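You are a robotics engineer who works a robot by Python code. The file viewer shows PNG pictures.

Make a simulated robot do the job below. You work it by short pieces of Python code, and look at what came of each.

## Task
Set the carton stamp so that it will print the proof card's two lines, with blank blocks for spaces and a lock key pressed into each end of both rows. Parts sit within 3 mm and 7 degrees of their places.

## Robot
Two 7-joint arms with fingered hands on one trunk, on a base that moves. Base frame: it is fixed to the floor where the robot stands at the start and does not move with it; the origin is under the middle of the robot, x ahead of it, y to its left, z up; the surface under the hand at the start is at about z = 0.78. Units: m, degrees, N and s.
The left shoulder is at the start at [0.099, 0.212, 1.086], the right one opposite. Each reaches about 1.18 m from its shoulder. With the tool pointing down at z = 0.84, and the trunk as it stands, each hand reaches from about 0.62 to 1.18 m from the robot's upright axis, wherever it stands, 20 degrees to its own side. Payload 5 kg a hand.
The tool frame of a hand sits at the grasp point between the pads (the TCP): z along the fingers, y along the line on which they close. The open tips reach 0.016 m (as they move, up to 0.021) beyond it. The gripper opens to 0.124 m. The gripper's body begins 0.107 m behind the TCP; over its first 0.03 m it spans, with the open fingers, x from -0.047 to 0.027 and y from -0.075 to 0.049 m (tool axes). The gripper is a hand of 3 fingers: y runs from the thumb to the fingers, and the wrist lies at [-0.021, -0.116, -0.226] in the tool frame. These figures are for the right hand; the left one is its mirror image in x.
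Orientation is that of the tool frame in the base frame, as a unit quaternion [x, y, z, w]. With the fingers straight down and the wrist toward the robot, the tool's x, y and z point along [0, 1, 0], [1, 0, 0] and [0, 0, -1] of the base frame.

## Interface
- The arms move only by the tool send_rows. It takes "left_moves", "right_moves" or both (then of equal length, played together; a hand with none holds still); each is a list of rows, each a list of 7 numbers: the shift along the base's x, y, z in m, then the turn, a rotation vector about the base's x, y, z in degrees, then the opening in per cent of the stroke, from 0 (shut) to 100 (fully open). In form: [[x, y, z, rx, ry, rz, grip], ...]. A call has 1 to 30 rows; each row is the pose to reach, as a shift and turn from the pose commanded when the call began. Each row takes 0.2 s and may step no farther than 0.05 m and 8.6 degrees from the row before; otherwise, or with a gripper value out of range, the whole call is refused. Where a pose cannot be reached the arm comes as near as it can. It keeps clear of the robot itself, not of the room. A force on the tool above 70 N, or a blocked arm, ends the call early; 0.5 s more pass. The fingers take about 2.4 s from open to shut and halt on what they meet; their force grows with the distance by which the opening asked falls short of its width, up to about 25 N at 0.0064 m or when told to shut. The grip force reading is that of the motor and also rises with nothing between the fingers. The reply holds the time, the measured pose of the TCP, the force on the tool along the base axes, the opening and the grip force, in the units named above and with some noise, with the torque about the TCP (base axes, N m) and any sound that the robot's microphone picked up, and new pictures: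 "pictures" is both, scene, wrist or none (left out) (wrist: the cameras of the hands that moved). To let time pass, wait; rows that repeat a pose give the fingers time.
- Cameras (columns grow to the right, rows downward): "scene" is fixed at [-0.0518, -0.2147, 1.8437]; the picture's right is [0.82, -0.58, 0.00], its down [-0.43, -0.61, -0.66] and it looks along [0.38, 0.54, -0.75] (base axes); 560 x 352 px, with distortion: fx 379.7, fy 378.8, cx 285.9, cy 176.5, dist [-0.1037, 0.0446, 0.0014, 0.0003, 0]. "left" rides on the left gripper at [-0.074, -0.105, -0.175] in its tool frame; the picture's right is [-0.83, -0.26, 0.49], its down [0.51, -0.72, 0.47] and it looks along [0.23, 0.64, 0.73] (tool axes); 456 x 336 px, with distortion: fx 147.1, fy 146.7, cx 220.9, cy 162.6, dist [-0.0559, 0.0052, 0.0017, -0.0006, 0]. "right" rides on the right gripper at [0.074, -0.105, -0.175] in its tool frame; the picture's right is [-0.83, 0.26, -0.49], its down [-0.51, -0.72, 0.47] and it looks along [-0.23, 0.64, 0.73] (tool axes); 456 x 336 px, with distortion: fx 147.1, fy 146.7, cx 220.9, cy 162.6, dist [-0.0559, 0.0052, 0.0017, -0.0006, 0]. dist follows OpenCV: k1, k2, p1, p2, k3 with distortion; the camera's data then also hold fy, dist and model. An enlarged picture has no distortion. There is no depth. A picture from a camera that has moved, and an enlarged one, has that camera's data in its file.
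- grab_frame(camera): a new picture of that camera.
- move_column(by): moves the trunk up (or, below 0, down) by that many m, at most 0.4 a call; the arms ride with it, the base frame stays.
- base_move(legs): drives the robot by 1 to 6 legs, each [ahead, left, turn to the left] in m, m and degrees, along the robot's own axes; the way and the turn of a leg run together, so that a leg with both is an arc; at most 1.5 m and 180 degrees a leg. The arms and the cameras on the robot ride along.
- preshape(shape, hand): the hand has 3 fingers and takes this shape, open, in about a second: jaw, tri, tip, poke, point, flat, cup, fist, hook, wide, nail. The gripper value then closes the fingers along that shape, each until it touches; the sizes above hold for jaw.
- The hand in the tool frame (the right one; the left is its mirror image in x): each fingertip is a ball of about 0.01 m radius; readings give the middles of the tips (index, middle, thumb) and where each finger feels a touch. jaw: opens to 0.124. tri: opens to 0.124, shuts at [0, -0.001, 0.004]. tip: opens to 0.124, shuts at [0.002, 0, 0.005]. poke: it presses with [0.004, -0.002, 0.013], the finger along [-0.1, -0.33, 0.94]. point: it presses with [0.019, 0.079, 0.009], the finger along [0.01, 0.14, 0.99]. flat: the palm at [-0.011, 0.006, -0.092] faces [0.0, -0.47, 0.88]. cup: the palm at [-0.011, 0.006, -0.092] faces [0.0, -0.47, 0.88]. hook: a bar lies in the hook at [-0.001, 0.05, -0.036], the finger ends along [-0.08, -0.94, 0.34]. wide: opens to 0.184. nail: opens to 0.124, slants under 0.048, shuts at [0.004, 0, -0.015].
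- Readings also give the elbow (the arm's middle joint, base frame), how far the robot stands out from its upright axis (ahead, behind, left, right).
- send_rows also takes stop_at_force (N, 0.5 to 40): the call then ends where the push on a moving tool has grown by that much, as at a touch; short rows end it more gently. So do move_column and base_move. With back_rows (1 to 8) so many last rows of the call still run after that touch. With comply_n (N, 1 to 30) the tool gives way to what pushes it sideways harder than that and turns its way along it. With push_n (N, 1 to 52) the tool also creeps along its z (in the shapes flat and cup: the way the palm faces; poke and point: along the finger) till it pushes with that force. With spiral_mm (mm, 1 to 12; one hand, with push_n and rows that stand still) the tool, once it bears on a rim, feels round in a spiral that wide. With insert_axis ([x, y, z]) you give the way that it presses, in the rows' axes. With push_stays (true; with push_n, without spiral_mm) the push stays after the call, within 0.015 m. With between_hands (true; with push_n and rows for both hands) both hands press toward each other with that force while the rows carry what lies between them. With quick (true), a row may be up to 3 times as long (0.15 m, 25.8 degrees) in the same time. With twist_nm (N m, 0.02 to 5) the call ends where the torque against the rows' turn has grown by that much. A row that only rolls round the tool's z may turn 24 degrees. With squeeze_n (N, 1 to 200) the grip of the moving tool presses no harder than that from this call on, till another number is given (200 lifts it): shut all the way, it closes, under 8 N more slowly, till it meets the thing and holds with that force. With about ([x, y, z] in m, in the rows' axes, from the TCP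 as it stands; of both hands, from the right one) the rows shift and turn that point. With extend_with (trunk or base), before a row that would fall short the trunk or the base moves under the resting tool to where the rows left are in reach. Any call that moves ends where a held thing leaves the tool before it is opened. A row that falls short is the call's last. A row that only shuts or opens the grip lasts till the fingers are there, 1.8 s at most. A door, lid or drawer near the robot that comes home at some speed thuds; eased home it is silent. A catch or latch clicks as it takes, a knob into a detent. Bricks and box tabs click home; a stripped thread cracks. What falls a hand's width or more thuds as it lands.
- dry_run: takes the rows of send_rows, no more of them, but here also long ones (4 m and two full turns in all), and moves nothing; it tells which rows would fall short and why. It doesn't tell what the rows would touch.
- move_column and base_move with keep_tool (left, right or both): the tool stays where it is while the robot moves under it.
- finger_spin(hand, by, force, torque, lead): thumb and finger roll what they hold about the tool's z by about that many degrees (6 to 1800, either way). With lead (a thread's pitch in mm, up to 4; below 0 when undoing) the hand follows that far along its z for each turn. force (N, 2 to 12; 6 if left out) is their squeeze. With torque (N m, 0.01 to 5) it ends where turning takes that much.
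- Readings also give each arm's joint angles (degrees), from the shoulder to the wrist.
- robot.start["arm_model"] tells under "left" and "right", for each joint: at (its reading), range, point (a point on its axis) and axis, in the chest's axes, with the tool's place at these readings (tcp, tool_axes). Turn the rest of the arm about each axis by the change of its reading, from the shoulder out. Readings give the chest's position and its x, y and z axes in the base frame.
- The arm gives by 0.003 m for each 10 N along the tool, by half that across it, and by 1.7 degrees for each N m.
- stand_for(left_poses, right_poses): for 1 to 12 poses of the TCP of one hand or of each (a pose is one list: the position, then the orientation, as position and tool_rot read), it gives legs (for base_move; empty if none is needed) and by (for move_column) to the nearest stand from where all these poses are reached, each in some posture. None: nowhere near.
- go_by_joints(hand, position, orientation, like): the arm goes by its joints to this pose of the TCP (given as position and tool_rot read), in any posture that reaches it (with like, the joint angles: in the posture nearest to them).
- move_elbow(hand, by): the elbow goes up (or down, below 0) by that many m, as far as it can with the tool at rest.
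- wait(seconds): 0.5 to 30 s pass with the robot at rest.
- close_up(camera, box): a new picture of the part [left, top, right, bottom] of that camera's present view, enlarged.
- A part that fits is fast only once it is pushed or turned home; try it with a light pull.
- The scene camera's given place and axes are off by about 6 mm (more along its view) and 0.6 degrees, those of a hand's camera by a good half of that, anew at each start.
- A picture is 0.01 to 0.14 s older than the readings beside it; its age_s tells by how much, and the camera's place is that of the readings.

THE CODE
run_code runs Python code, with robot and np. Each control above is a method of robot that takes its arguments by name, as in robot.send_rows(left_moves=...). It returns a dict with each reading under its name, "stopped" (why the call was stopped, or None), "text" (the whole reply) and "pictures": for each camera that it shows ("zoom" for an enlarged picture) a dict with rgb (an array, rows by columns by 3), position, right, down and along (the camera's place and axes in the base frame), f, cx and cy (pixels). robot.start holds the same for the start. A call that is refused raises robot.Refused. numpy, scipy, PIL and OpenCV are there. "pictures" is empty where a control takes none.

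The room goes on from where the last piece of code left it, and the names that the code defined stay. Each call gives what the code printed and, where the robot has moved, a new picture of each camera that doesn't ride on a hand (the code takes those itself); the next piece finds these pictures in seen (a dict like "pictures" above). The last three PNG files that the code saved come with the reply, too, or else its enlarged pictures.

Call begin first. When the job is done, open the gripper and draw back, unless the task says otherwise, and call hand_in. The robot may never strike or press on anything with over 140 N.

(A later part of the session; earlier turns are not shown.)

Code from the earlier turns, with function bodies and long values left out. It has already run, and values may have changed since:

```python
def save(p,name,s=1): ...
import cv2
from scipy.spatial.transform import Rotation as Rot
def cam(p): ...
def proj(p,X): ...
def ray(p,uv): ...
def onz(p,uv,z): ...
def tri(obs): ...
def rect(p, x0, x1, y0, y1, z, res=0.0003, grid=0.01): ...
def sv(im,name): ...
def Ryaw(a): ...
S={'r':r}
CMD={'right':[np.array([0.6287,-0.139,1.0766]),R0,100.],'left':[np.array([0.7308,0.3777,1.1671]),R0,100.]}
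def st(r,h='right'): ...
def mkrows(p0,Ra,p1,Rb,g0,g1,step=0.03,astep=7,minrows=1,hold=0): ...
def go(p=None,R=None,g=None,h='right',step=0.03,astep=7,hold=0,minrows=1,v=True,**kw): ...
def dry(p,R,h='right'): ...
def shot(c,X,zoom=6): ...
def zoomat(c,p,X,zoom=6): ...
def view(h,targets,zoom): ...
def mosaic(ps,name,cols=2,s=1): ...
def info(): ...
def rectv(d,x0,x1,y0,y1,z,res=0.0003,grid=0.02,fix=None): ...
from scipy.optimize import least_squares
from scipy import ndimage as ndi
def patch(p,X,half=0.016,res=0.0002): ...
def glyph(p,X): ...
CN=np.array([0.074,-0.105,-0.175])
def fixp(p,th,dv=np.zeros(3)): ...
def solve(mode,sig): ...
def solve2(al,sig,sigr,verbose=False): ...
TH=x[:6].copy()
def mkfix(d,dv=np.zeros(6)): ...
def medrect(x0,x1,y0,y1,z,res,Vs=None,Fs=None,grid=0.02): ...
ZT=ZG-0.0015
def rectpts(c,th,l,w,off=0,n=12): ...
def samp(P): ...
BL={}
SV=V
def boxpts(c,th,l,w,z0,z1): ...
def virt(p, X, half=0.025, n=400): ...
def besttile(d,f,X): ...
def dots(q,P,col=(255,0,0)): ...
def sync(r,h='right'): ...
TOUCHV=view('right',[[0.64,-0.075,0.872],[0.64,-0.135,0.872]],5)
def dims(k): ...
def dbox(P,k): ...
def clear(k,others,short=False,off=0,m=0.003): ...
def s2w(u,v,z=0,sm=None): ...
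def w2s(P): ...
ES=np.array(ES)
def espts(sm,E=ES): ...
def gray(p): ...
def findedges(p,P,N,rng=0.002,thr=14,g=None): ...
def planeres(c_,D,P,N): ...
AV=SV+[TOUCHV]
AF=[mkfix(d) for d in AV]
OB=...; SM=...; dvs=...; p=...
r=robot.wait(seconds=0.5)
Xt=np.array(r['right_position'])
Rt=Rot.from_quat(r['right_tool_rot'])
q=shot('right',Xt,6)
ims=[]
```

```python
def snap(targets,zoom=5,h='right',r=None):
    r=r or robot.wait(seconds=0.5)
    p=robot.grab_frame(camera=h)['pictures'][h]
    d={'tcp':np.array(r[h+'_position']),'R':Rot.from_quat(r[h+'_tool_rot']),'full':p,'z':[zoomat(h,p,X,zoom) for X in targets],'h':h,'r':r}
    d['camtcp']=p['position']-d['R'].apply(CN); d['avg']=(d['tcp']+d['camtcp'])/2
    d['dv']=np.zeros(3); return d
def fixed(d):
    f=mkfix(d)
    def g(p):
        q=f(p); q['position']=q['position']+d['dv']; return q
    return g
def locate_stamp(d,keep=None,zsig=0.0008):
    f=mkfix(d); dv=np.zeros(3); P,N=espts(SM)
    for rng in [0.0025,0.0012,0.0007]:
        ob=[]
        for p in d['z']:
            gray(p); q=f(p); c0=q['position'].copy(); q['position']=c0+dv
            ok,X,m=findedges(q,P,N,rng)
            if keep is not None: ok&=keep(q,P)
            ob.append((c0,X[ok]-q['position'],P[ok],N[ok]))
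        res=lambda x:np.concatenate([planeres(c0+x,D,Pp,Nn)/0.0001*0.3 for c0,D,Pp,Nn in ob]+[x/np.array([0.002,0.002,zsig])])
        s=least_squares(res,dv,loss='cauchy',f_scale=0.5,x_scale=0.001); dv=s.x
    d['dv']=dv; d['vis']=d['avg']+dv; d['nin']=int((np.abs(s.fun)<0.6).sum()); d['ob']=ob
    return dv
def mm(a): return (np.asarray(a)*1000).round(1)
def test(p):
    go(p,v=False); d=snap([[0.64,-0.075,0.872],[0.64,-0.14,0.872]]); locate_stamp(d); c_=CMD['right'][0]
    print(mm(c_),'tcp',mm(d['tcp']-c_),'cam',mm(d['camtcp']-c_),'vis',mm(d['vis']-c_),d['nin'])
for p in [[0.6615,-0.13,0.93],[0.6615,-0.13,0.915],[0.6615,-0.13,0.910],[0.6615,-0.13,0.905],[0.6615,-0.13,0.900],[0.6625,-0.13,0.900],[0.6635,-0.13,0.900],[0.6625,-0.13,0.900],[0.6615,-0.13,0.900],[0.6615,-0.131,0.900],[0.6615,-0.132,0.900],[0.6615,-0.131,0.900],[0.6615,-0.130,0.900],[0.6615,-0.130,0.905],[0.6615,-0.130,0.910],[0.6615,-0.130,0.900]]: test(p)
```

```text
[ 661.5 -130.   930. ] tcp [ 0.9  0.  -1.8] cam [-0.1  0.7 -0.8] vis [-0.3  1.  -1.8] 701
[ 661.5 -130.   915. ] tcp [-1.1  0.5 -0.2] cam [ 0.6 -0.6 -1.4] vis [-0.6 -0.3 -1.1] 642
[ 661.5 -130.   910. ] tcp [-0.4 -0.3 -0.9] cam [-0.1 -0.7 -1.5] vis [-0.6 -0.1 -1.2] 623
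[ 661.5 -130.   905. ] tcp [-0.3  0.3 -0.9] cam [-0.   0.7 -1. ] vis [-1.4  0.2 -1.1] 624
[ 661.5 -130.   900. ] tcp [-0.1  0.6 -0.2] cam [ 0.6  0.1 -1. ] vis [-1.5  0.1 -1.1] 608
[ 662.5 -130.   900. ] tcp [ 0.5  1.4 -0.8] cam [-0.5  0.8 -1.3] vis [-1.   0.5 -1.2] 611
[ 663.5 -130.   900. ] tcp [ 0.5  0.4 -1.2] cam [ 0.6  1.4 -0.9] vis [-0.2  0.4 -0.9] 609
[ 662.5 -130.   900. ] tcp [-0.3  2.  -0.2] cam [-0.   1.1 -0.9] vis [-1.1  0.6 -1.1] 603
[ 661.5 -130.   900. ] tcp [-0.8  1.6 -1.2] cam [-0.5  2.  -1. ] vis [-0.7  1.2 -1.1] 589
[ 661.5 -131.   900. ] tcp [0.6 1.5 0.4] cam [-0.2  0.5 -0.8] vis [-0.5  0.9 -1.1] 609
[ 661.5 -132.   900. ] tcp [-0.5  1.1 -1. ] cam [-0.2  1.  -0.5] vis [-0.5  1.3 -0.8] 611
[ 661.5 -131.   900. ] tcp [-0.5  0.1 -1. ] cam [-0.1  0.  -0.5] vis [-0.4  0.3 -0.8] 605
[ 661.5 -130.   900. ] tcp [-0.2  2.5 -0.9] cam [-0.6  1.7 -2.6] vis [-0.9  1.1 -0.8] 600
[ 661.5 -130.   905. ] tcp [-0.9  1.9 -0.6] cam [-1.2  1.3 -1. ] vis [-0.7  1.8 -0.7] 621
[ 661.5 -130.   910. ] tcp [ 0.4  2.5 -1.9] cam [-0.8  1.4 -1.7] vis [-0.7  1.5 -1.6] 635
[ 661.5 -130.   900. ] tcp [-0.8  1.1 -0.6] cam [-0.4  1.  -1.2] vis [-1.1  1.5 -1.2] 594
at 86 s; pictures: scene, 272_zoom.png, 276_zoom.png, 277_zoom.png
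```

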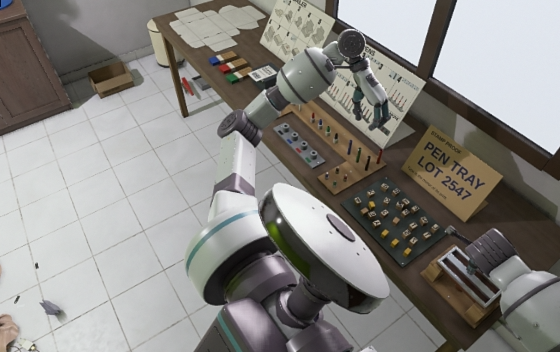

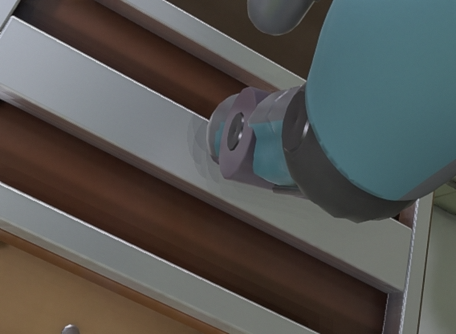

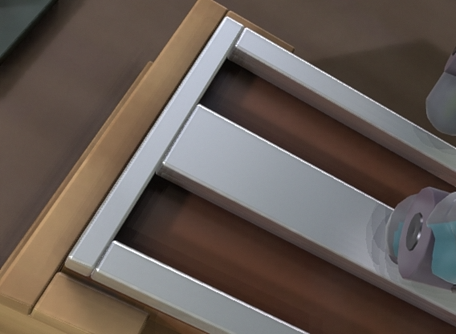

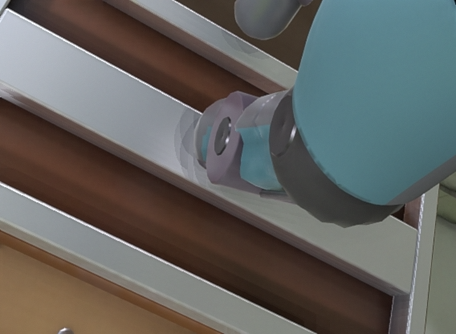

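```python
def green(p):
    if '_G' not in p:
        p['_rgb']=ndi.gaussian_filter(np.asarray(p['rgb']).astype(float),(0.7,0.7,0)); p['_G']=p['_rgb'][...,:2].mean(-1)
    return p['_G']
def topedges(c_,th,z,k,n=14,tilt=None):
    l,w=dims(k); t=np.linspace(-0.42,0.42,n); o=np.ones(n)
    U=np.r_[o*l/2,-o*l/2,t*l,t*l]; W=np.r_[t*w,t*w,o*w/2,-o*w/2]; nu=np.r_[o,-o,0*o,0*o]; nw=np.r_[0*o,0*o,o,-o]
    M=Rot.from_euler('z',th,degrees=True)
    if tilt is not None: M=M*Rot.from_rotvec([tilt[0],tilt[1],0],degrees=True)
    return M.apply(np.c_[U,W,0*U])+np.r_[c_,z],M.apply(np.c_[nu,nw,0*U])
def blockobs(q,P,N,rng):
    ok,X,m=findedges(q,P,N,rng,thr=12,g=q['_G'])
    uv=proj(q,X-N*0.0006); col=np.stack([ndi.map_coordinates(q['_rgb'][...,i],[uv[:,1],uv[:,0]],order=1) for i in range(3)],-1)
    ok&=(col[:,0]>140)&(col[:,0]>col[:,2]+8)&(col[:,1]>col[:,2]+4)
    return ok,X
ONMAT=set(BL)
def locate_mat(d,ks=None):
    f=mkfix(d); dv=np.zeros(3); ks=list(ks or ONMAT)
    PN=[topedges(BL[k][0],BL[k][1],ZT,k) for k in ks]; P=np.concatenate([a for a,b in PN]); N=np.concatenate([b for a,b in PN])
    for rng in [0.002,0.0012,0.0007]:
        ob=[]
        for p in d['z']:
            green(p); q=f(p); c0=q['position'].copy(); q['position']=c0+dv
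            ok,X=blockobs(q,P,N,rng); ob.append((c0,X[ok]-q['position'],P[ok],N[ok]))
        res=lambda x:np.concatenate([planeres(c0+x,D,Pp,Nn)/0.00012*0.3 for c0,D,Pp,Nn in ob]+[x/np.array([0.002,0.002,0.0005])])
        s=least_squares(res,dv,loss='cauchy',f_scale=0.5,x_scale=0.001); dv=s.x
    d['dv']=dv; d['vis']=d['avg']+dv; d['nin']=int((np.abs(s.fun)<0.6).sum()); return dv
def fitblock(d,k,c_,th,z,rngs=(0.003,0.0015,0.0008),zsig=1e-6,search=0):
    f=fixed(d); qs=[]
    for p in d['z']: green(p); qs.append(f(p))
    x=np.r_[c_,z,th/1e4]; z0=z
    if search:
        best=(-1,None)
        q=max(qs,key=lambda q:-np.linalg.norm(proj(q,x[:3])-[228,167]))
        gx=np.arange(-search,search+1e-9,0.0005); O=np.stack(np.meshgrid(gx,gx,[0]),-1).reshape(-1,1,3)
        for a in np.arange(-16,17,4):
            P,N=topedges(c_,th+a,z,k,8); sm=lambda X:(lambda uv:ndi.map_coordinates(q['_G'],[uv[...,1],uv[...,0]],order=1))(proj(q,X))
            sc=np.clip(sm(P+O-N*0.0005)-sm(P+O+N*0.0005),-30,45).mean(1); j=sc.argmax()
            if sc[j]>best[0]: best=(sc[j],np.r_[c_+O[j,0,:2],z,(th+a)/1e4])
        x=best[1]; rngs=(0.0012,0.0008)
    for rng in rngs:
        P,N=topedges(x[:2],x[3]*1e4,x[2],k); ob=[]
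        for q in qs:
            ok,X=blockobs(q,P,N,rng); ob.append((q['position'],X[ok]-q['position'],ok))
        def res(y):
            P,N=topedges(y[:2],y[3]*1e4,y[2],k)
            return np.concatenate([planeres(c0,D,P[ok],N[ok])/0.0001*0.5 for c0,D,ok in ob]+[[(y[2]-z0)/zsig],(y-x)/0.01])
        s=least_squares(res,x,loss='cauchy',f_scale=0.7,x_scale=0.001); x=s.x
    e=s.fun[:-5]; idx=np.concatenate([np.where(ok)[0] for _,_,ok in ob]); cnt=[int(((np.abs(e)<1)&(idx//14==i)).sum()) for i in range(4)]
    return x[:2],x[3]*1e4,x[2],cnt
def showblk(d,k,c_,th,z,half=0.035,n=500,extra=None):
    X=np.r_[c_,z]; w=virt(besttile(d,fixed(d),X),X,half,n); dots(w,boxpts(c_,th,*dims(k),z-0.020,z)[4:]); dots(w,boxpts(c_,th,*dims(k),z-0.020,z)[:4],(0,255,255))
    if extra is not None: dots(w,extra,(0,255,0))
    return w
PIN=np.array([0.0015,0.0,0.0])   # pinch centre in the tool frame
def tcpfor(c_,z,yaw): return np.r_[c_,z]-Ryaw(yaw).apply(PIN)
ZH=ZT+0.026; ZGR=ZT+0.0055
k='b1'; yaw=BL[k][1]
go([0.66,-0.13,0.94]); go(tcpfor(BL[k][0],0.92,yaw),Ryaw(yaw),g=23); go(tcpfor(BL[k][0],ZH+0.003,yaw)); info()
d=snap([np.r_[BL[k][0]+[0,0.01],ZT]],4); print(mm(locate_mat(d)),d['nin'],mm(d['vis']-CMD['right'][0]),d['r']['right_fingertips'],d['r']['right_width'])
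fb=fitblock(d,k,*BL[k],ZT); print(mm(fb[0]),fb[1:])
mosaic([d['z'][0],showblk(d,k,*fb[:3])],'a.png',2,1.3)
```

```text
t=87.2 pos=[0.6594, -0.1263, 0.9411] yaw/tilt=[-0.1 -0.4  0. ] F=[0.0, -0.3, 0.0] w=0.0206 gf=0.0 stop=None
t=89.6 pos=[0.6489, 0.146, 0.9169] yaw/tilt=[-0.1 -0.4 14.9] F=[0.0, 0.4, 0.3] w=0.0242 gf=0.1 stop=None
t=90.8 pos=[0.648, 0.1492, 0.8344] yaw/tilt=[ 0.1 -0.6 14.9] F=[-0.2, 0.2, 0.1] w=0.0242 gf=0.1 stop=None
   j [133.5, 19.6, -100.0, 117.7, -125.7, 77.6, -89.9] elbow [0.5612, -0.3378, 1.1315]
[ 1.5 -1.   0.2] 363 [ 0.7  2.2 -1. ] [[0.0008, 0.0246, 0.0053], [-0.0134, -0.0039, -0.0567], [0.0005, -0.0254, 0.0037]] 0.0242
[648.1 147.6] (np.float64(15.18686519702969), np.float64(0.8066268072023398), [8, 4, 13, 0])
at 91 s; pictures: scene, a.png
```

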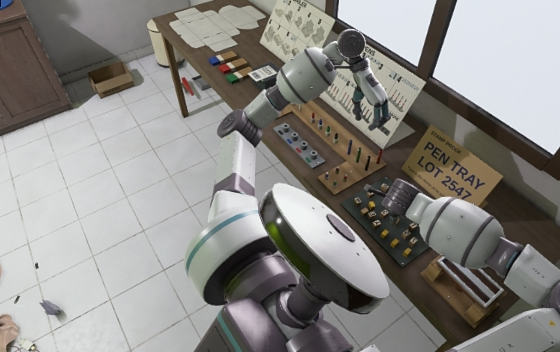

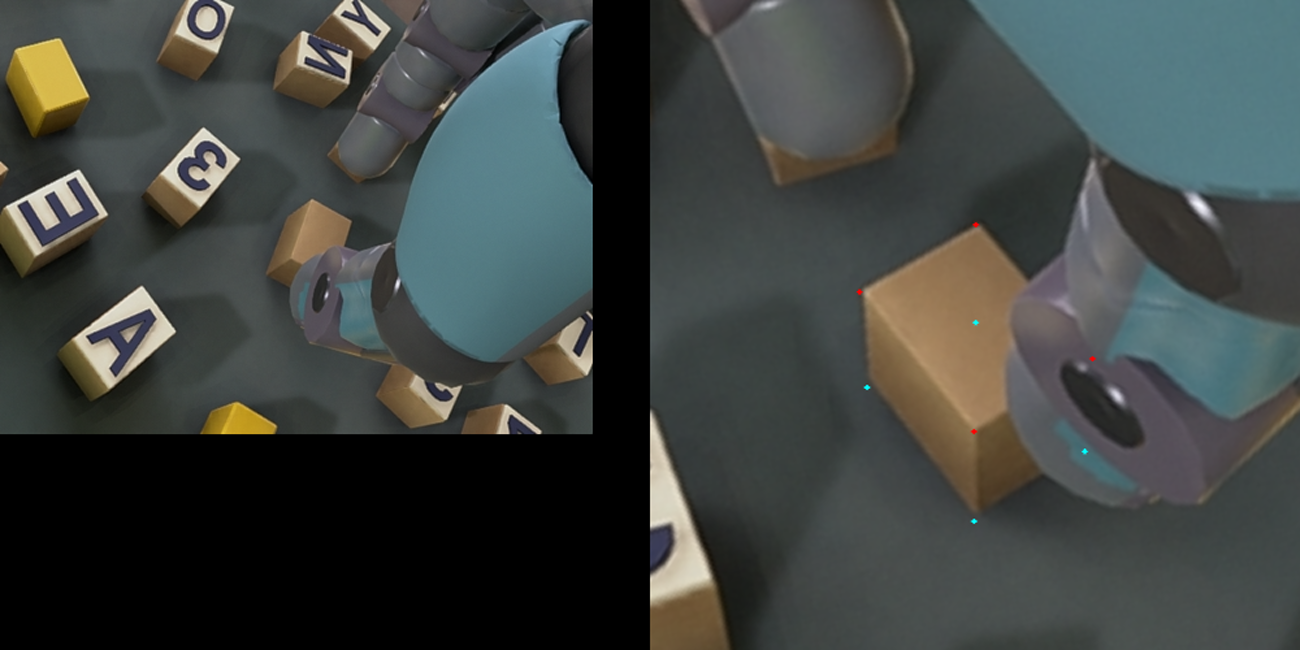

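```python
def slow(p,stop=3,g=None,step=0.002,**kw):
    p0,Ra,g0=CMD['right']; g=g0 if g is None else g; p=np.array(p,float)
    rows=mkrows(p0,Ra,p,Ra,g0,g,step)
    r=robot.send_rows(right_moves=rows,stop_at_force=stop,**kw); S['r']=r
    if r['stopped']:
        # commanded pose lies on the line, as far as the tool got
        e=(p-p0)/np.linalg.norm(p-p0); t=np.clip((np.array(r['right_position'])-S.get('bias',np.zeros(3))-p0)@e,0,np.linalg.norm(p-p0))
        CMD['right']=[p0+e*t,Ra,g]; print('   STOP',r['stopped'][:60],r['right_force'],r.get('right_touch'))
    else: CMD['right']=[p,Ra,g]
    return r
bias=d['vis']-CMD['right'][0]; S['bias']=bias
r=slow(tcpfor(BL[k][0],ZGR,yaw)-bias,step=0.004); print(st(r),r.get('right_touch'))
d=snap([np.r_[BL[k][0]+[0,0.01],ZT]],4); print(mm(locate_mat(d)),d['nin'],mm(d['vis']-tcpfor(BL[k][0],ZGR,yaw)))
def leftlook(X,half=0.04,n=500,zoom=6):
    q=shot('left',X,zoom); return virt(q,np.array(X),half,n)
mosaic([showblk(d,k,*BL[k],ZT),leftlook(np.r_[BL[k][0],ZT])],'a.png',2,1.3)
```

```text
t=92.9 pos=[0.6479, 0.1456, 0.8125] yaw/tilt=[ 0.2 -0.5 14.9] F=[-0.2, 1.0, 0.3] w=0.0242 gf=0.0 stop=None None
[ 0.5 -0.8  0.2] 287 [-0.1 -0.5  0.2]
at 93 s; pictures: scene, a.png
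```

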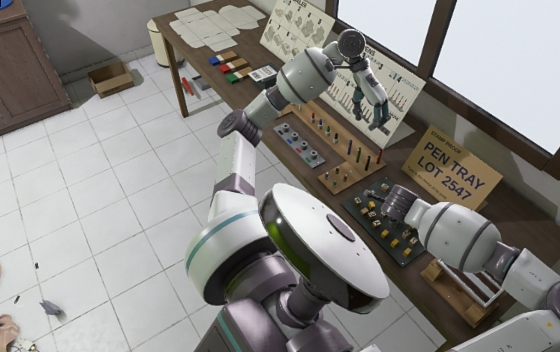

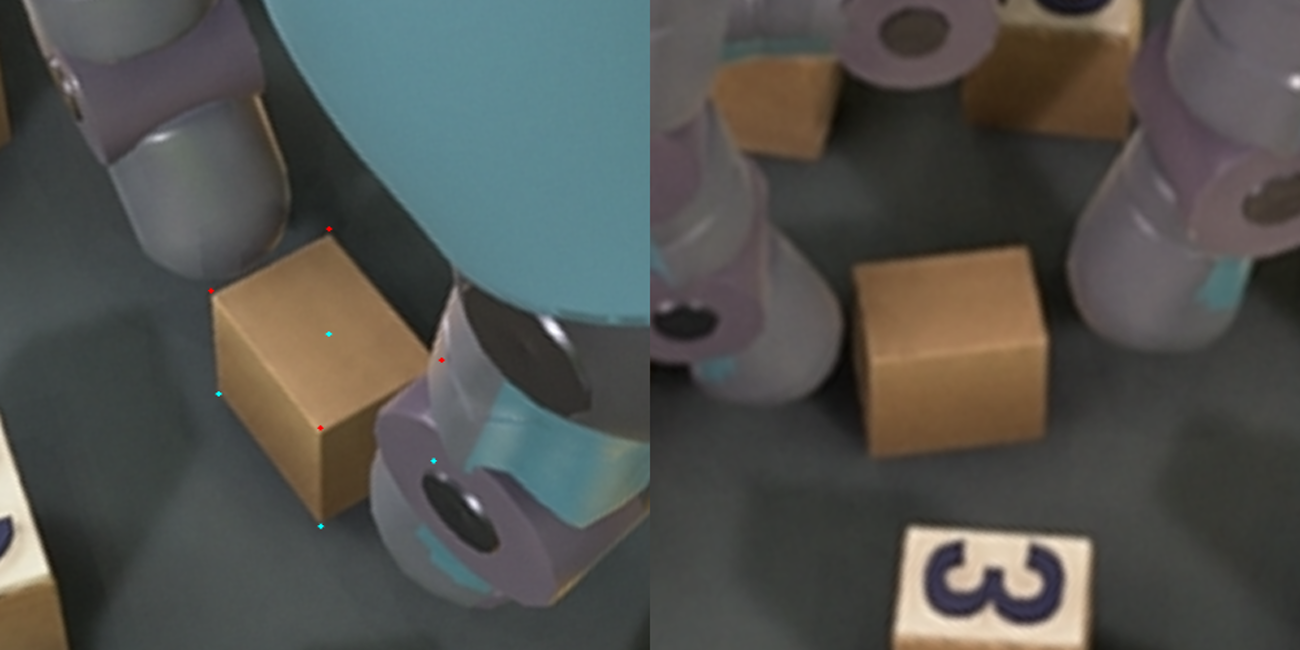

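```python
X0=np.r_[BL[k][0],ZT]
ql=shot('left',X0+[0,0,0.003],6); green(ql)
def locate_pic(q,ks,dv=np.zeros(3),rngs=(0.004,0.002,0.001)):
    PN=[topedges(BL[k][0],BL[k][1],ZT,k) for k in ks]; P=np.concatenate([a for a,b in PN]); N=np.concatenate([b for a,b in PN]); c0=np.array(q['position']); q=dict(q)
    for rng in rngs:
        q['position']=c0+dv; ok,X=blockobs(q,P,N,rng); D=X[ok]-q['position']
        s=least_squares(lambda x:np.r_[planeres(c0+x,D,P[ok],N[ok])/0.0002*0.3,x/0.003],dv,loss='cauchy',f_scale=0.5,x_scale=0.001); dv=s.x
    q['position']=c0+dv; print(mm(dv),(np.abs(s.fun)<0.6).sum()); return q
qL=locate_pic(ql,ONMAT,np.array([0,0,-0.003]))
wl=virt(qL,X0,0.04,700); wr=virt(besttile(d,fixed(d),X0),X0,0.04,700)
for w in (wl,wr):
    for kk in ['b1','3','P']: dots(w,boxpts(*BL[kk],*dims(kk),ZT-0.02,ZT)[4:])
tips=d['vis']+d['R'].apply(d['r']['right_fingertips'])+[0,0,-0.004]
for w in (wl,wr):
    for T,rad in zip(tips[[0,2]],[0.009,0.0105]):
        uv=proj(w,T); cv2.circle(w['rgb'],tuple(int(round(a)) for a in uv),int(w['f']*rad/np.linalg.norm(T-w['position'])),(255,255,0),1)
mosaic([wr,wl],'a.png'); print(d['r']['right_fingertips'],mm(tips-X0))
```

```text
[-2.6 -1.5 -6.3] 492
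[[0.0008, 0.0246, 0.0053], [-0.0134, -0.0039, -0.0567], [0.0005, -0.0254, 0.0037]] [[ 23.9   5.1  -3.4]
 [ -0.6 -16.3  58.3]
 [-24.4  -8.   -2.3]]
at 93 s; pictures: a.png
```

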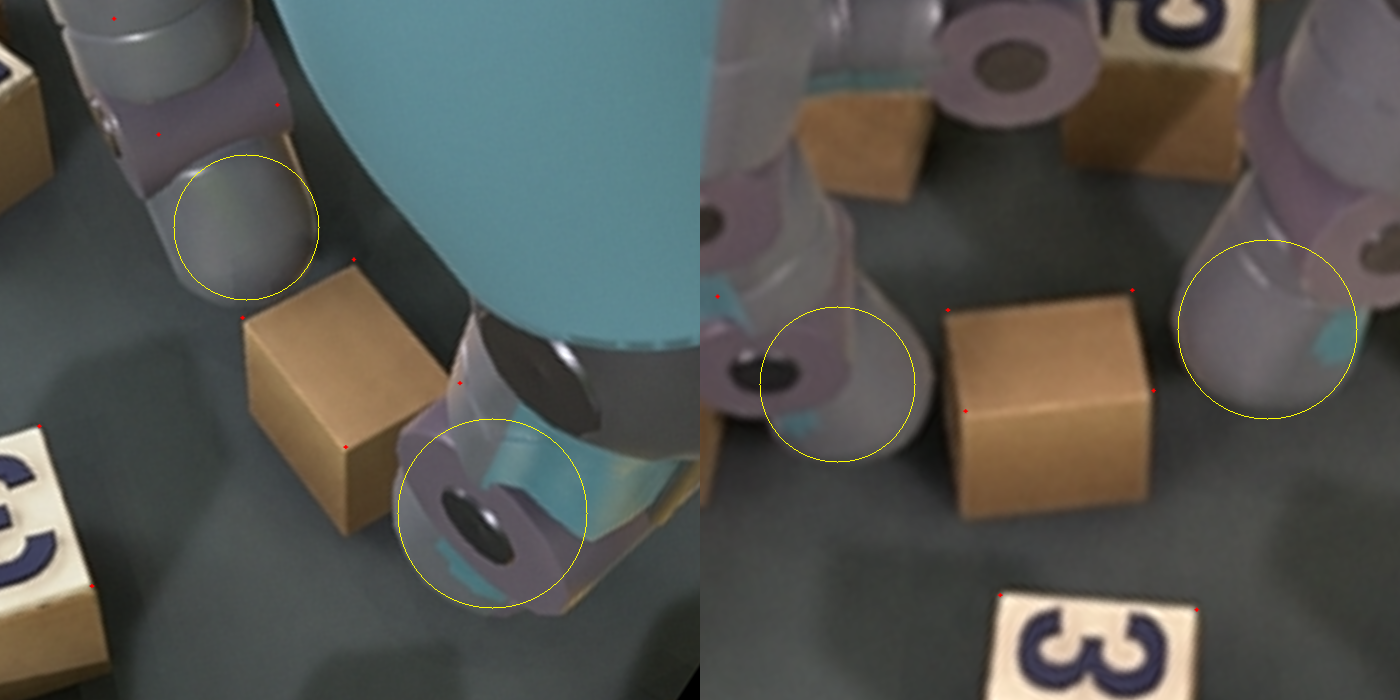

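```python
PIN=np.array([0.0007,0,0]); ZGR=ZT+0.0044
r=go(CMD['right'][0]+[0,0.001,-0.0013])
r=go(g=0,hold=3,squeeze_n=6); print(r['right_fingertips'],r.get('right_touch'))
d=snap([X0+[0,0.01,0]],4); locate_mat(d,ONMAT-{k}); fb=fitblock(d,k,*BL[k],ZT); print(mm(fb[0]),fb[1:],mm(d['R'].inv().apply(np.r_[fb[0],fb[2]]-d['vis'])))
w1=showblk(d,k,*fb[:3]); l1=leftlook(X0)
r=go(CMD['right'][0]+[0,0,0.03],step=0.008); print(r['right_fingertips'],r.get('right_touch'))
d2=snap([X0+[0,0,0.03]],6); Xh=d2['avg']+d['R'].apply(d['R'].inv().apply(np.r_[fb[0],fb[2]]-d['vis']))
fb2=fitblock(d2,k,Xh[:2],fb[1],Xh[2]); print(mm(fb2[0]-Xh[:2]),fb2[1:])
mosaic([w1,l1,showblk(d2,k,*fb2[:3]),leftlook(Xh)],'a.png',2,1.2)
```

```text
t=94.0 pos=[0.6486, 0.1467, 0.8107] yaw/tilt=[ 0.2 -0.4 14.9] F=[0.6, 0.1, 0.2] w=0.0242 gf=0.0 stop=None
t=95.7 pos=[0.6485, 0.1466, 0.8108] yaw/tilt=[ 0.2 -0.6 14.9] F=[0.04, -0.05, 0.25] w=0.0158 gf=6.1 stop=None
[[0.0021, 0.0177, 0.0054], [-0.0134, -0.0042, -0.0696], [-0.0008, -0.02, 0.0027]] [[0.002, 0.0091, 0.0049], None, [-0.0005, -0.0126, 0.0044]]
[647.8 147.8] (np.float64(17.00540413042411), np.float64(0.8066268076848241), [0, 1, 10, 0]) [ 1.9 -1.   4.8]
t=97.3 pos=[0.6467, 0.1459, 0.8415] yaw/tilt=[ 0.2 -0.6 14.9] F=[0.2, -0.4, 0.7] w=0.0158 gf=6.1 stop=None
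[[0.0021, 0.0177, 0.0054], [-0.0134, -0.0032, -0.0704], [-0.0008, -0.02, 0.0027]] [[0.0014, 0.01, 0.0047], None, [-0.0005, -0.0117, 0.0038]]
[ 0.2 -0.4] (np.float64(21.582460175845835), np.float64(0.8362772568481671), [1, 1, 2, 0])
at 98 s; pictures: scene, a.png
```

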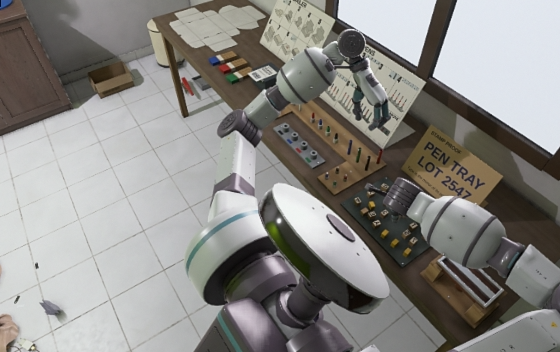

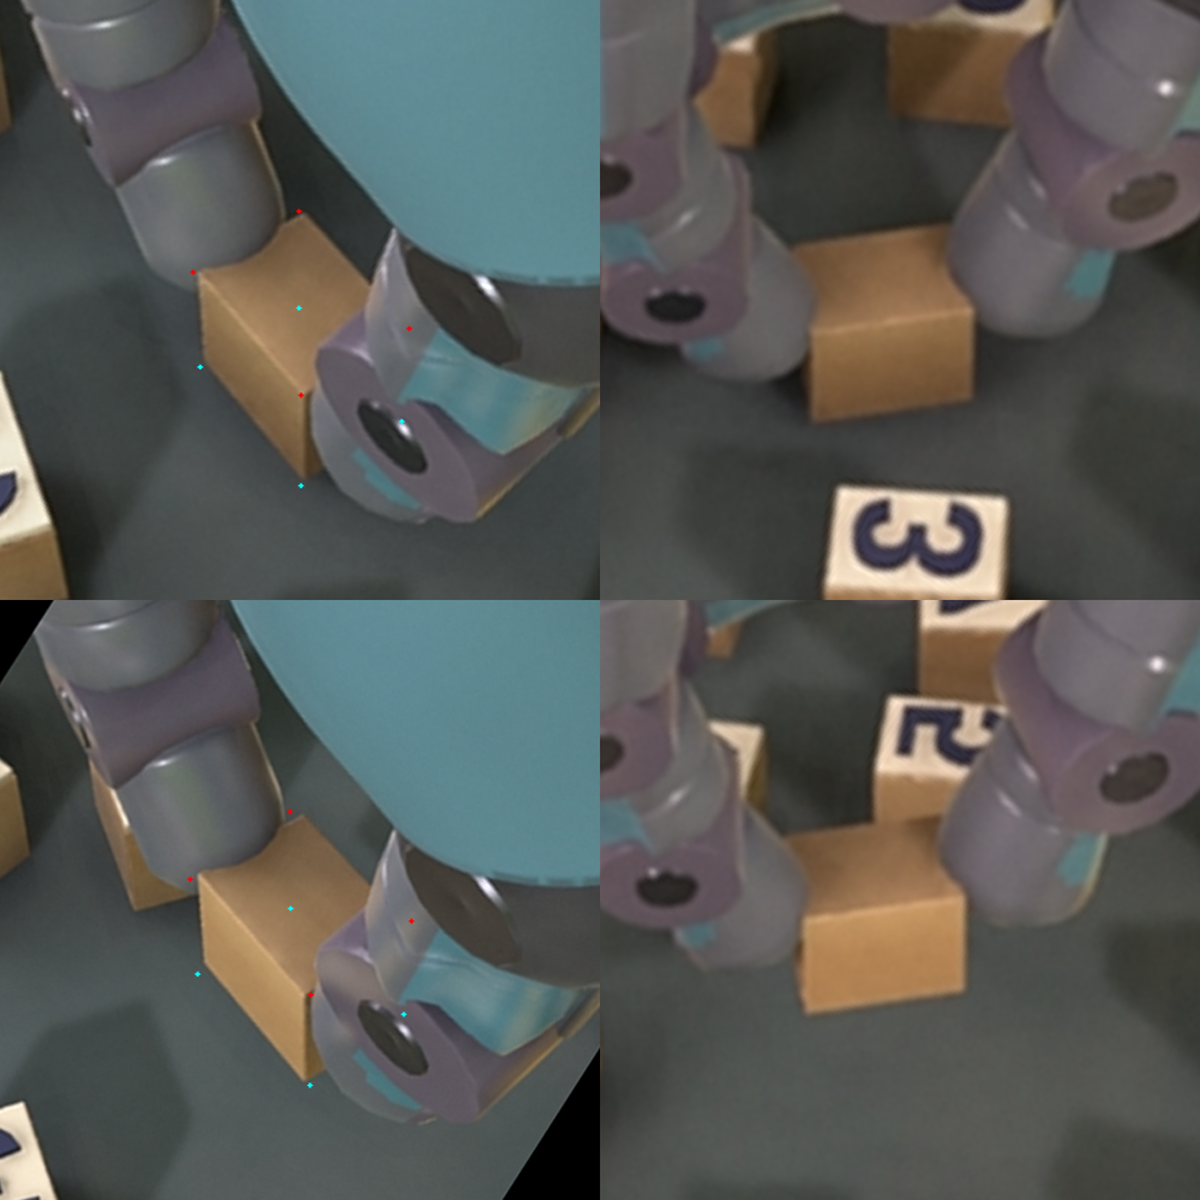

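```python
HB=0.0195
def heldmodel(k,short=False):
    l,w=dims(k)
    if short: l,w=w,l
    a,b=l/2,w/2; E=[]
    def seg(p,q,n,i): 
        p,q=np.array(p),np.array(q)
        for t in np.linspace(0,1,n): E.append(np.r_[p+(q-p)*t,(q-p)/np.linalg.norm(q-p),i])
    seg([-a+.002,b,0],[a-.002,b,0],14,0)
    seg([-a+.002,b,-HB],[a-.002,b,-HB],14,1)
    seg([a,b,-.004],[a,b,-HB+.002],12,2)
    seg([-a,b,-.003],[-a,b,-HB+.002],12,3)
    seg([0,-b,0],[a-.0015,-b,0],10,4)
    seg([a,-b+.001,0],[a,-b+.003,0],4,5)
    seg([-a,b-.001,0],[-a,b-.003,0],4,6)
    return np.array(E)
def bR(x): return Rot.from_euler('z',x[3],degrees=True)*Rot.from_rotvec([x[4],x[5],0],degrees=True)
def edgepix(q,E,x):
    M=bR(x); P=M.apply(E[:,:3])+x[:3]; uv=proj(q,P); t=proj(q,P+M.apply(E[:,3:6])*0.001)-uv; t/=np.linalg.norm(t,axis=1)[:,None]
    return uv,np.c_[-t[:,1],t[:,0]]
def coloredges(q,uv,n,rng):
    ts=np.arange(-rng-1,rng+1.01,0.25); Q=uv[:,None]+n[:,None]*ts[None,:,None]
    f=np.stack([ndi.map_coordinates(q['_rgb'][...,i],[Q[...,1],Q[...,0]],order=1) for i in range(3)],-1)
    f=np.sqrt(f+10)*20
    dd=np.linalg.norm(f[:,8:]-f[:,:-8],axis=-1); tt=ts[4:-4]
    j=(dd*np.exp(-0.5*(tt/(rng*1.0))**2)).argmax(1); ii=np.arange(len(j))
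    for _ in range(3):
        j=np.clip(j,1,dd.shape[1]-2); j=j+np.stack([dd[ii,j-1],dd[ii,j],dd[ii,j+1]],1).argmax(1)-1
    ok=(j>0)&(j<dd.shape[1]-1)&(dd[ii,j]>7); return ok,uv+n*tt[j][:,None]
def fitheld(q,k,x0,sig,short=False,rngs=(7,4,2.5,2)):
    green(q); E=heldmodel(k,short); x=np.array(x0,float); sc=np.array([1e-3]*3+[3,3,3])
    for rng in rngs:
        uv,n=edgepix(q,E,x); ok,U=coloredges(q,uv,n,rng)
        def res(y):
            a,b=edgepix(q,E,y); return np.r_[((U-a)*b).sum(1)[ok]/0.6*0.6,(y-x0)/sig]
        s=least_squares(res,x,loss='soft_l1' if rng>3 else 'cauchy',f_scale=0.7,x_scale=sc); x=s.x
    e=s.fun[:-6]; idx=E[ok,6]
    return x,[(int(((idx==i)&(np.abs(e)<1)).sum()),round(float(np.median(e[idx==i])),1) if (idx==i).any() else None) for i in range(7)]
def drawheld(q,k,x,short=False,half=0.022,n=450):
    w=virt(q,x[:3]+[0,0,-0.008],half,n); E=heldmodel(k,short)
    for uv in proj(w,bR(x).apply(E[:,:3])+x[:3]): cv2.circle(w['rgb'],(int(round(uv[0]*16)),int(round(uv[1]*16))),14,(255,0,0),-1,cv2.LINE_AA,4)
    return w
def pr(x): return np.r_[x[:3]*1000,x[3:]].round(2)
q1=fixed(d)(d['z'][0]); x1,e1=fitheld(q1,k,np.r_[BL[k][0],ZT-0.0005,BL[k][1],0,0],np.array([.003,.003,1e-5,6,.01,.01])); print(pr(x1),e1)
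rel=d['R'].inv().apply(x1[:3]-d['vis']); print(mm(rel))
q2=fixed(d2)(d2['z'][0]); x0=np.r_[d2['avg']+d2['R'].apply(rel),x1[3:]]
x2,e2=fitheld(q2,k,x0,np.array([.002,.002,1e-4,4,3,3])); print(pr(x2-x0),e2)
x3,e3=fitheld(q2,k,x0,np.array([.002,.002,1e-5,4,.01,.01])); print(pr(x3-x0),e3)
mosaic([drawheld(q1,k,x1),drawheld(q2,k,x2),drawheld(q2,k,x3)],'a.png',3)
```

```text
[647.96 147.18 806.13  16.68  -0.    -0.  ] [(3, -1.1), (14, 0.4), (12, 0.0), (9, -0.1), (10, -0.1), (4, 0.0), (3, -0.0)]
[ 1.3 -1.   5.3]
[ 0.33 -0.37 -0.01  0.07  0.15  0.38] [(14, 0.3), (14, 0.2), (12, 0.2), (12, 0.0), (6, -1.0), (4, -0.7), (3, 0.1)]
[ 0.28 -0.36 -0.    0.04  0.    0.  ] [(14, 0.3), (14, 0.0), (12, 0.2), (12, 0.0), (6, -1.0), (4, -0.8), (2, -0.2)]
at 98 s; pictures: a.png
```

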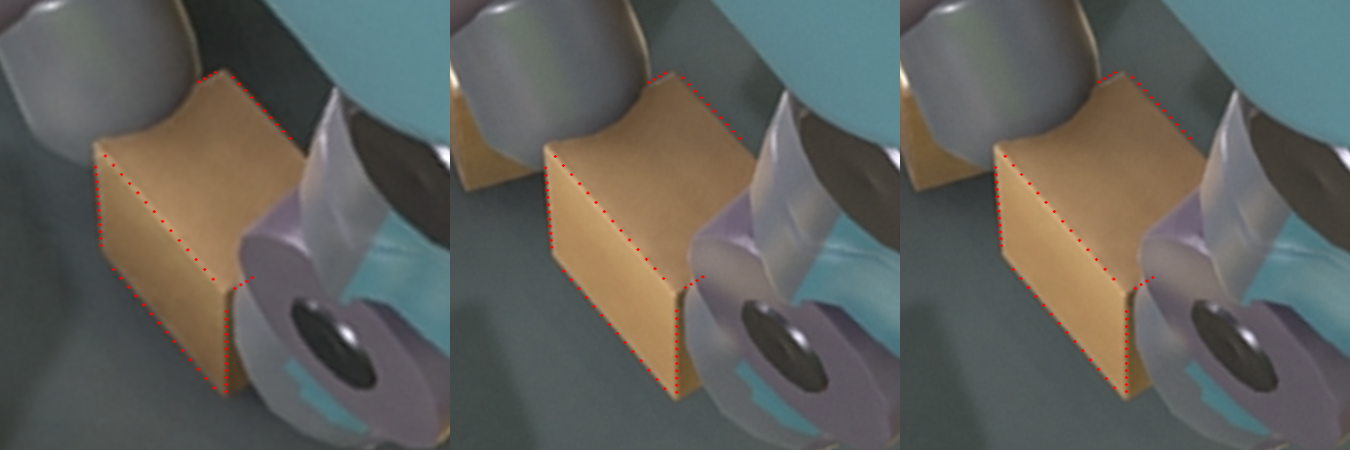

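```python
PITCH=0.0158; UROW=(SM[5]+SM[6])/2; SYAW=np.degrees(SM[3]); ZR=SM[2]
HELD={}
def setheld(k,q,x,short=False):
    c_,R_=cam(q); HELD.update(k=k,short=short,pc=R_@(x[:3]-c_),Rc=Rot.from_matrix(R_)*bR(x))
def predheld(q):
    c_,R_=cam(q); M=Rot.from_matrix(R_).inv()*HELD['Rc']; ex=M.apply([1,0,0]); yw=np.degrees(np.arctan2(ex[1],ex[0]))
    t=(Rot.from_euler('z',-yw,degrees=True)*M).as_rotvec(degrees=True); return np.r_[c_+HELD['pc']@R_,yw,t[:2]]
setheld(k,q1,x1); ONMAT.discard(k)
PLACED={}
def occl(q,P,boxes):
    # True where the point is not hidden by a box (x, dims, height) or by the fingers
    keep=np.ones(len(P),bool); uv=proj(q,P)
    for B in boxes:
        hull=cv2.convexHull(proj(q,B).astype(np.float32))
        keep&=np.array([cv2.pointPolygonTest(hull,(float(a),float(b)),True)<-3 for a,b in uv])
    return keep
def lookstamp(v,fit=True):
    yv=s2w(0,v)[1]
    d=snap([[0.638,min(yv+0.012,-0.075),0.875]]+([[0.638,min(yv+0.075,-0.075),0.872]] if yv<-0.115 else [[0.62,yv-0.05,0.872]]),5)
    q=fixed(d)(d['z'][0]); boxes=[boxpts(c_,th,*dims(kk),ZR,ZR+0.012) for kk,(c_,th) in PLACED.items()]
    if HELD:
        x=predheld(q); boxes.append(boxpts(x[:2],x[3],*dims(HELD['k']),max(ZR,x[2]-HB),x[2]))
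    locate_stamp(d,lambda q,P:occl(q,P,boxes))
    if HELD and fit:
        q=besttile(d,fixed(d),x[:3]); x0=predheld(q)
        x,e=fitheld(q,HELD['k'],x0,np.array([.0005,.0005,1e-4,2,1.5,1.5]),rngs=(5,3,2)); d.update(x=x,x0=x0,e=e,q=q)
        d['bot']=w2s(x[:3]+bR(x).apply([0,0,-HB]))
        print('  bottom uvz',mm(d['bot']),'yaw',round(x[3]-SYAW,1),'tilt',x[4:].round(1),'slip',mm(x[:3]-x0[:3]),'n',d['nin'],[a for a,b in e],'F',d['r']['right_mean force'])
    return d
def rimpts():
    t=np.arange(-0.078,0.0781,0.004); return np.concatenate([s2w(s*SM[i],t) for i in(5,6) for s in(1,-1)])
def showstamp(d,half=0.03,n=500):
    w=drawheld(d['q'],HELD['k'],d['x'],False,half,n)
    for uv in proj(w,rimpts()): cv2.circle(w['rgb'],(int(round(uv[0]*16)),int(round(uv[1]*16))),14,(0,255,0),-1,cv2.LINE_AA,4)
    return w
def correct(d,u,v,zb,doyaw=True):
    # commanded pose that brings the block's bottom centre to (u,v,zb)
    p0,Ra,g=CMD['right']; e=s2w(u,v,zb)-s2w(*d['bot'])
    Rb=Rot.from_euler('z',SYAW-d['x'][3],degrees=True)*Ra if doyaw else Ra
    return p0+e,Rb
go(np.r_[CMD['right'][0][:2],0.93],v=False)
u,v=UROW,-0.5*PITCH
ydel=x1[3]-yaw
go(s2w(u,v,0.058),Ryaw(SYAW-ydel)); go(s2w(u,v,0.025+0.012),step=0.01)
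d=lookstamp(v)
p,Rb=correct(d,u,v,0.002); go(p,Rb,step=0.004,v=False); d=lookstamp(v)
mosaic([d['z'][0],showstamp(d)],'a.png',2,1.3); print(mm([u,v]))
```

```text
t=101.8 pos=[0.6627, -0.1393, 0.9296] yaw/tilt=[ 0.2 -0.2 -2.3] F=[-0.4, 0.2, -0.9] w=0.0147 gf=6.2 stop=None
t=102.8 pos=[0.6613, -0.1402, 0.9089] yaw/tilt=[ 0.1 -0.2 -2.3] F=[0.7, -0.3, -0.4] w=0.0148 gf=5.7 stop=None
  bottom uvz [21.1 -4.3 11.7] yaw -1.6 tilt [0.3 0.3] slip [ 0.1  0.2 -0. ] n 575 [14, 14, 11, 12, 10, 4, 1] F [0.01, -0.02, -0.14]
  bottom uvz [21.  -8.3  0.9] yaw -0.5 tilt [0.5 0.3] slip [ 0.1  0.2 -0. ] n 512 [14, 14, 11, 12, 10, 4, 1] F [-0.15, 0.0, -0.12]
[21.9 -7.9]
at 105 s; pictures: scene, a.png
```

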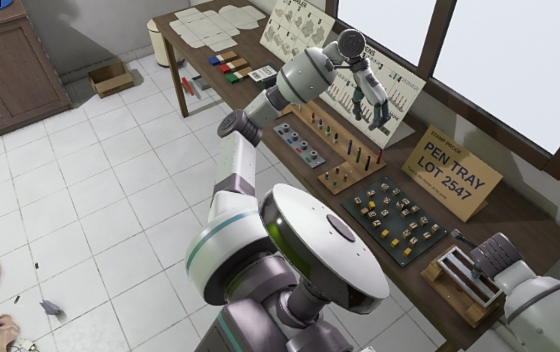

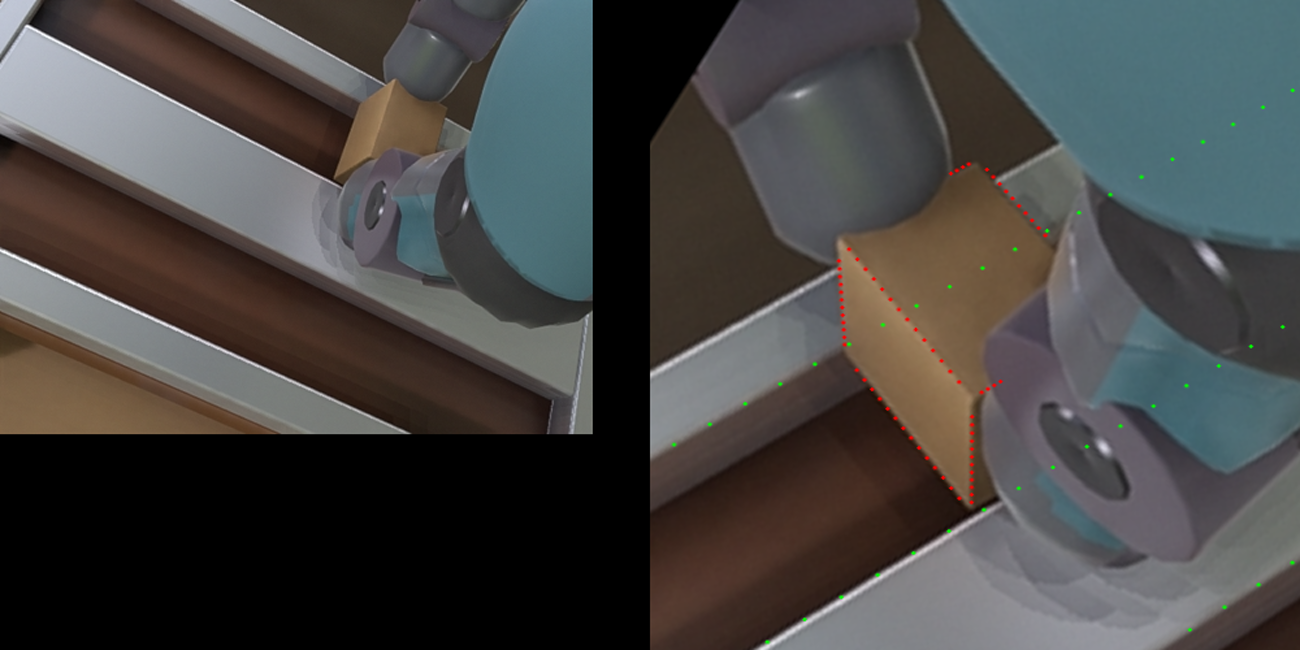

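```python
p,Rb=correct(d,u,v,0.001); go(p,Rb,v=False); d=lookstamp(v)
S['bias']=d['tcp']-CMD['right'][0]
p,Rb=correct(d,u,v,-0.003,False); r=slow(p,2,step=0.001); print(st(r),r.get('right_touch'),r['right_fingertips']); d=lookstamp(v)
mosaic([showstamp(d),leftlook(s2w(u,v,0.01),0.04)],'a.png',2,1.3)
```

```text
bottom uvz [22.1 -8.2  1.1] yaw 2.0 tilt [0.2 0.6] slip [ 0.3 -0.2 -0. ] n 518 [14, 14, 11, 12, 9, 4, 1] F [0.04, 0.09, -0.11]
   STOP stopped in row 5 (right hand): the force on the tool changed [-0.3, -0.4, 0.3] [[0.0018, 0.0102, 0.0046], None, [0.0005, -0.0123, 0.0039]]
t=107.3 pos=[0.6623, -0.1421, 0.8972] yaw/tilt=[ 0.  -0.2 -0.2] F=[-0.3, -0.4, 0.3] w=0.0147 gf=5.9 stop=stopped in row 5 (right hand): the force on the tool changed by as much as was asked; the commanded pose now lies on the row's line, as far along as the tool got [[0.0018, 0.0102, 0.0046], None, [0.0005, -0.0123, 0.0039]] [[0.0015, 0.0171, 0.0053], [-0.0134, -0.0032, -0.0704], [-0.0002, -0.0197, 0.0033]]
  bottom uvz [21.5 -7.9 -0.3] yaw 1.7 tilt [-1.   0.6] slip [ 0.1 -0.3 -0. ] n 494 [14, 14, 12, 12, 8, 4, 1] F [-0.72, -0.2, 0.43]
at 108 s; pictures: scene, a.png
```

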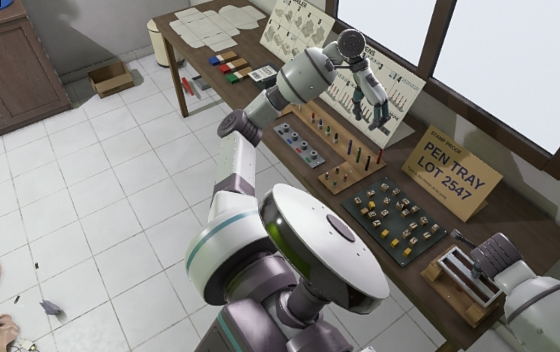

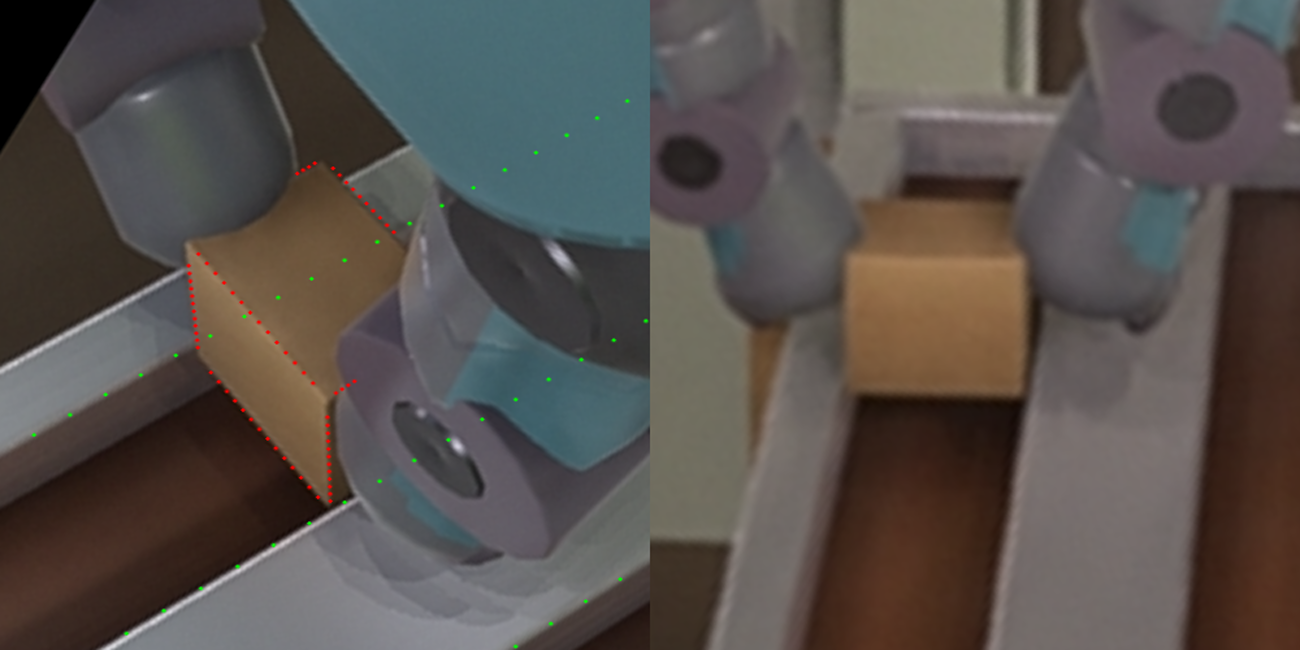

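```python
def locate_left(q,boxes,dv=np.array([-0.0026,-0.0015,-0.0063])):
    gray(q); green(q); P,N=espts(SM); c0=np.array(q['position']); q=dict(q)
    # coarse search
    g=q['_g']; best=None; R_=cam(q)[1]
    def score(dv):
        q['position']=c0+dv; a=proj(q,P-N*0.0012); b=proj(q,P+N*0.0012)
        return np.clip(ndi.map_coordinates(g,[a[:,1],a[:,0]],order=1)-ndi.map_coordinates(g,[b[:,1],b[:,0]],order=1),-30,40).mean()
    al=SM[:3]-c0; al/=np.linalg.norm(al); r_=np.cross(al,[0,0,1]); r_/=np.linalg.norm(r_); d_=np.cross(al,r_)
    dv=max([dv+r_*a+d_*b for a in np.arange(-.006,.0061,.001) for b in np.arange(-.006,.0061,.001)],key=score)
    q['position']=c0+dv; keep=occl(q,P,boxes)
    for rng in [3,2,1.5]:
        q['position']=c0+dv; uv=proj(q,P); T=np.cross(N,[0,0,1]); t=proj(q,P+T*0.001)-uv; t/=np.linalg.norm(t,axis=1)[:,None]; n=np.c_[-t[:,1],t[:,0]]
        n*=np.sign(((proj(q,P+N*0.001)-uv)*n).sum(1))[:,None]
        ts=np.arange(-rng-1,rng+1.01,0.125); Q=uv[:,None]+n[:,None]*ts[None,:,None]; f=ndi.map_coordinates(g,[Q[...,1],Q[...,0]],order=3)
        dd=f[:,:-8]-f[:,8:]; j=dd.argmax(1); ok=keep&(dd.max(1)>5)&(j>0)&(j<dd.shape[1]-1); U=uv+n*ts[4:-4][j][:,None]
        def res(x):
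            q['position']=c0+x; return np.r_[((U-proj(q,P))*n).sum(1)[ok]/0.25*0.4,x/0.005]
        s=least_squares(res,dv,loss='cauchy',f_scale=0.5,x_scale=0.001); dv=s.x
    q['position']=c0+dv; e=s.fun[:-3]/0.4*0.25
    q['stat']={(int(i),int(sg)):(int(m.sum()),round(float(np.median(e[m])),2)) for i in range(4,9) for sg in(1,-1) for m in [(ES[ok,1]==i)&(ES[ok,2]==sg)] if m.any()}; q['dv']=dv
    return q
ql=shot('left',s2w(0,v,0),6)
x=d['x']; hb=[boxpts(x[:2],x[3],0.08,0.025,ZR,x[2]+0.02)]
qL=locate_left(ql,hb); print(mm(qL['dv']),qL['stat'],qL['position'])
w=drawheld(qL,k,x,False,0.035,900)
for uv in proj(w,rimpts()): cv2.circle(w['rgb'],(int(round(uv[0]*16)),int(round(uv[1]*16))),14,(0,255,0),-1,cv2.LINE_AA,4)
save(w,'a.png'); save(qL,'b.png',2); save(showstamp(d,0.018,900),'c.png')
```

```text
[-4.2 -0.9 -4.8] {(4, 1): (32, -0.11), (4, -1): (75, -0.0), (5, -1): (75, 0.13), (6, 1): (33, -0.12), (6, -1): (33, 1.37), (7, 1): (36, 1.38), (7, -1): (13, -0.26), (8, 1): (79, 0.12), (8, -1): (21, 1.51)} [0.60737643 0.4915025  1.20079521]
at 108 s; pictures: a.png, b.png, c.png
```

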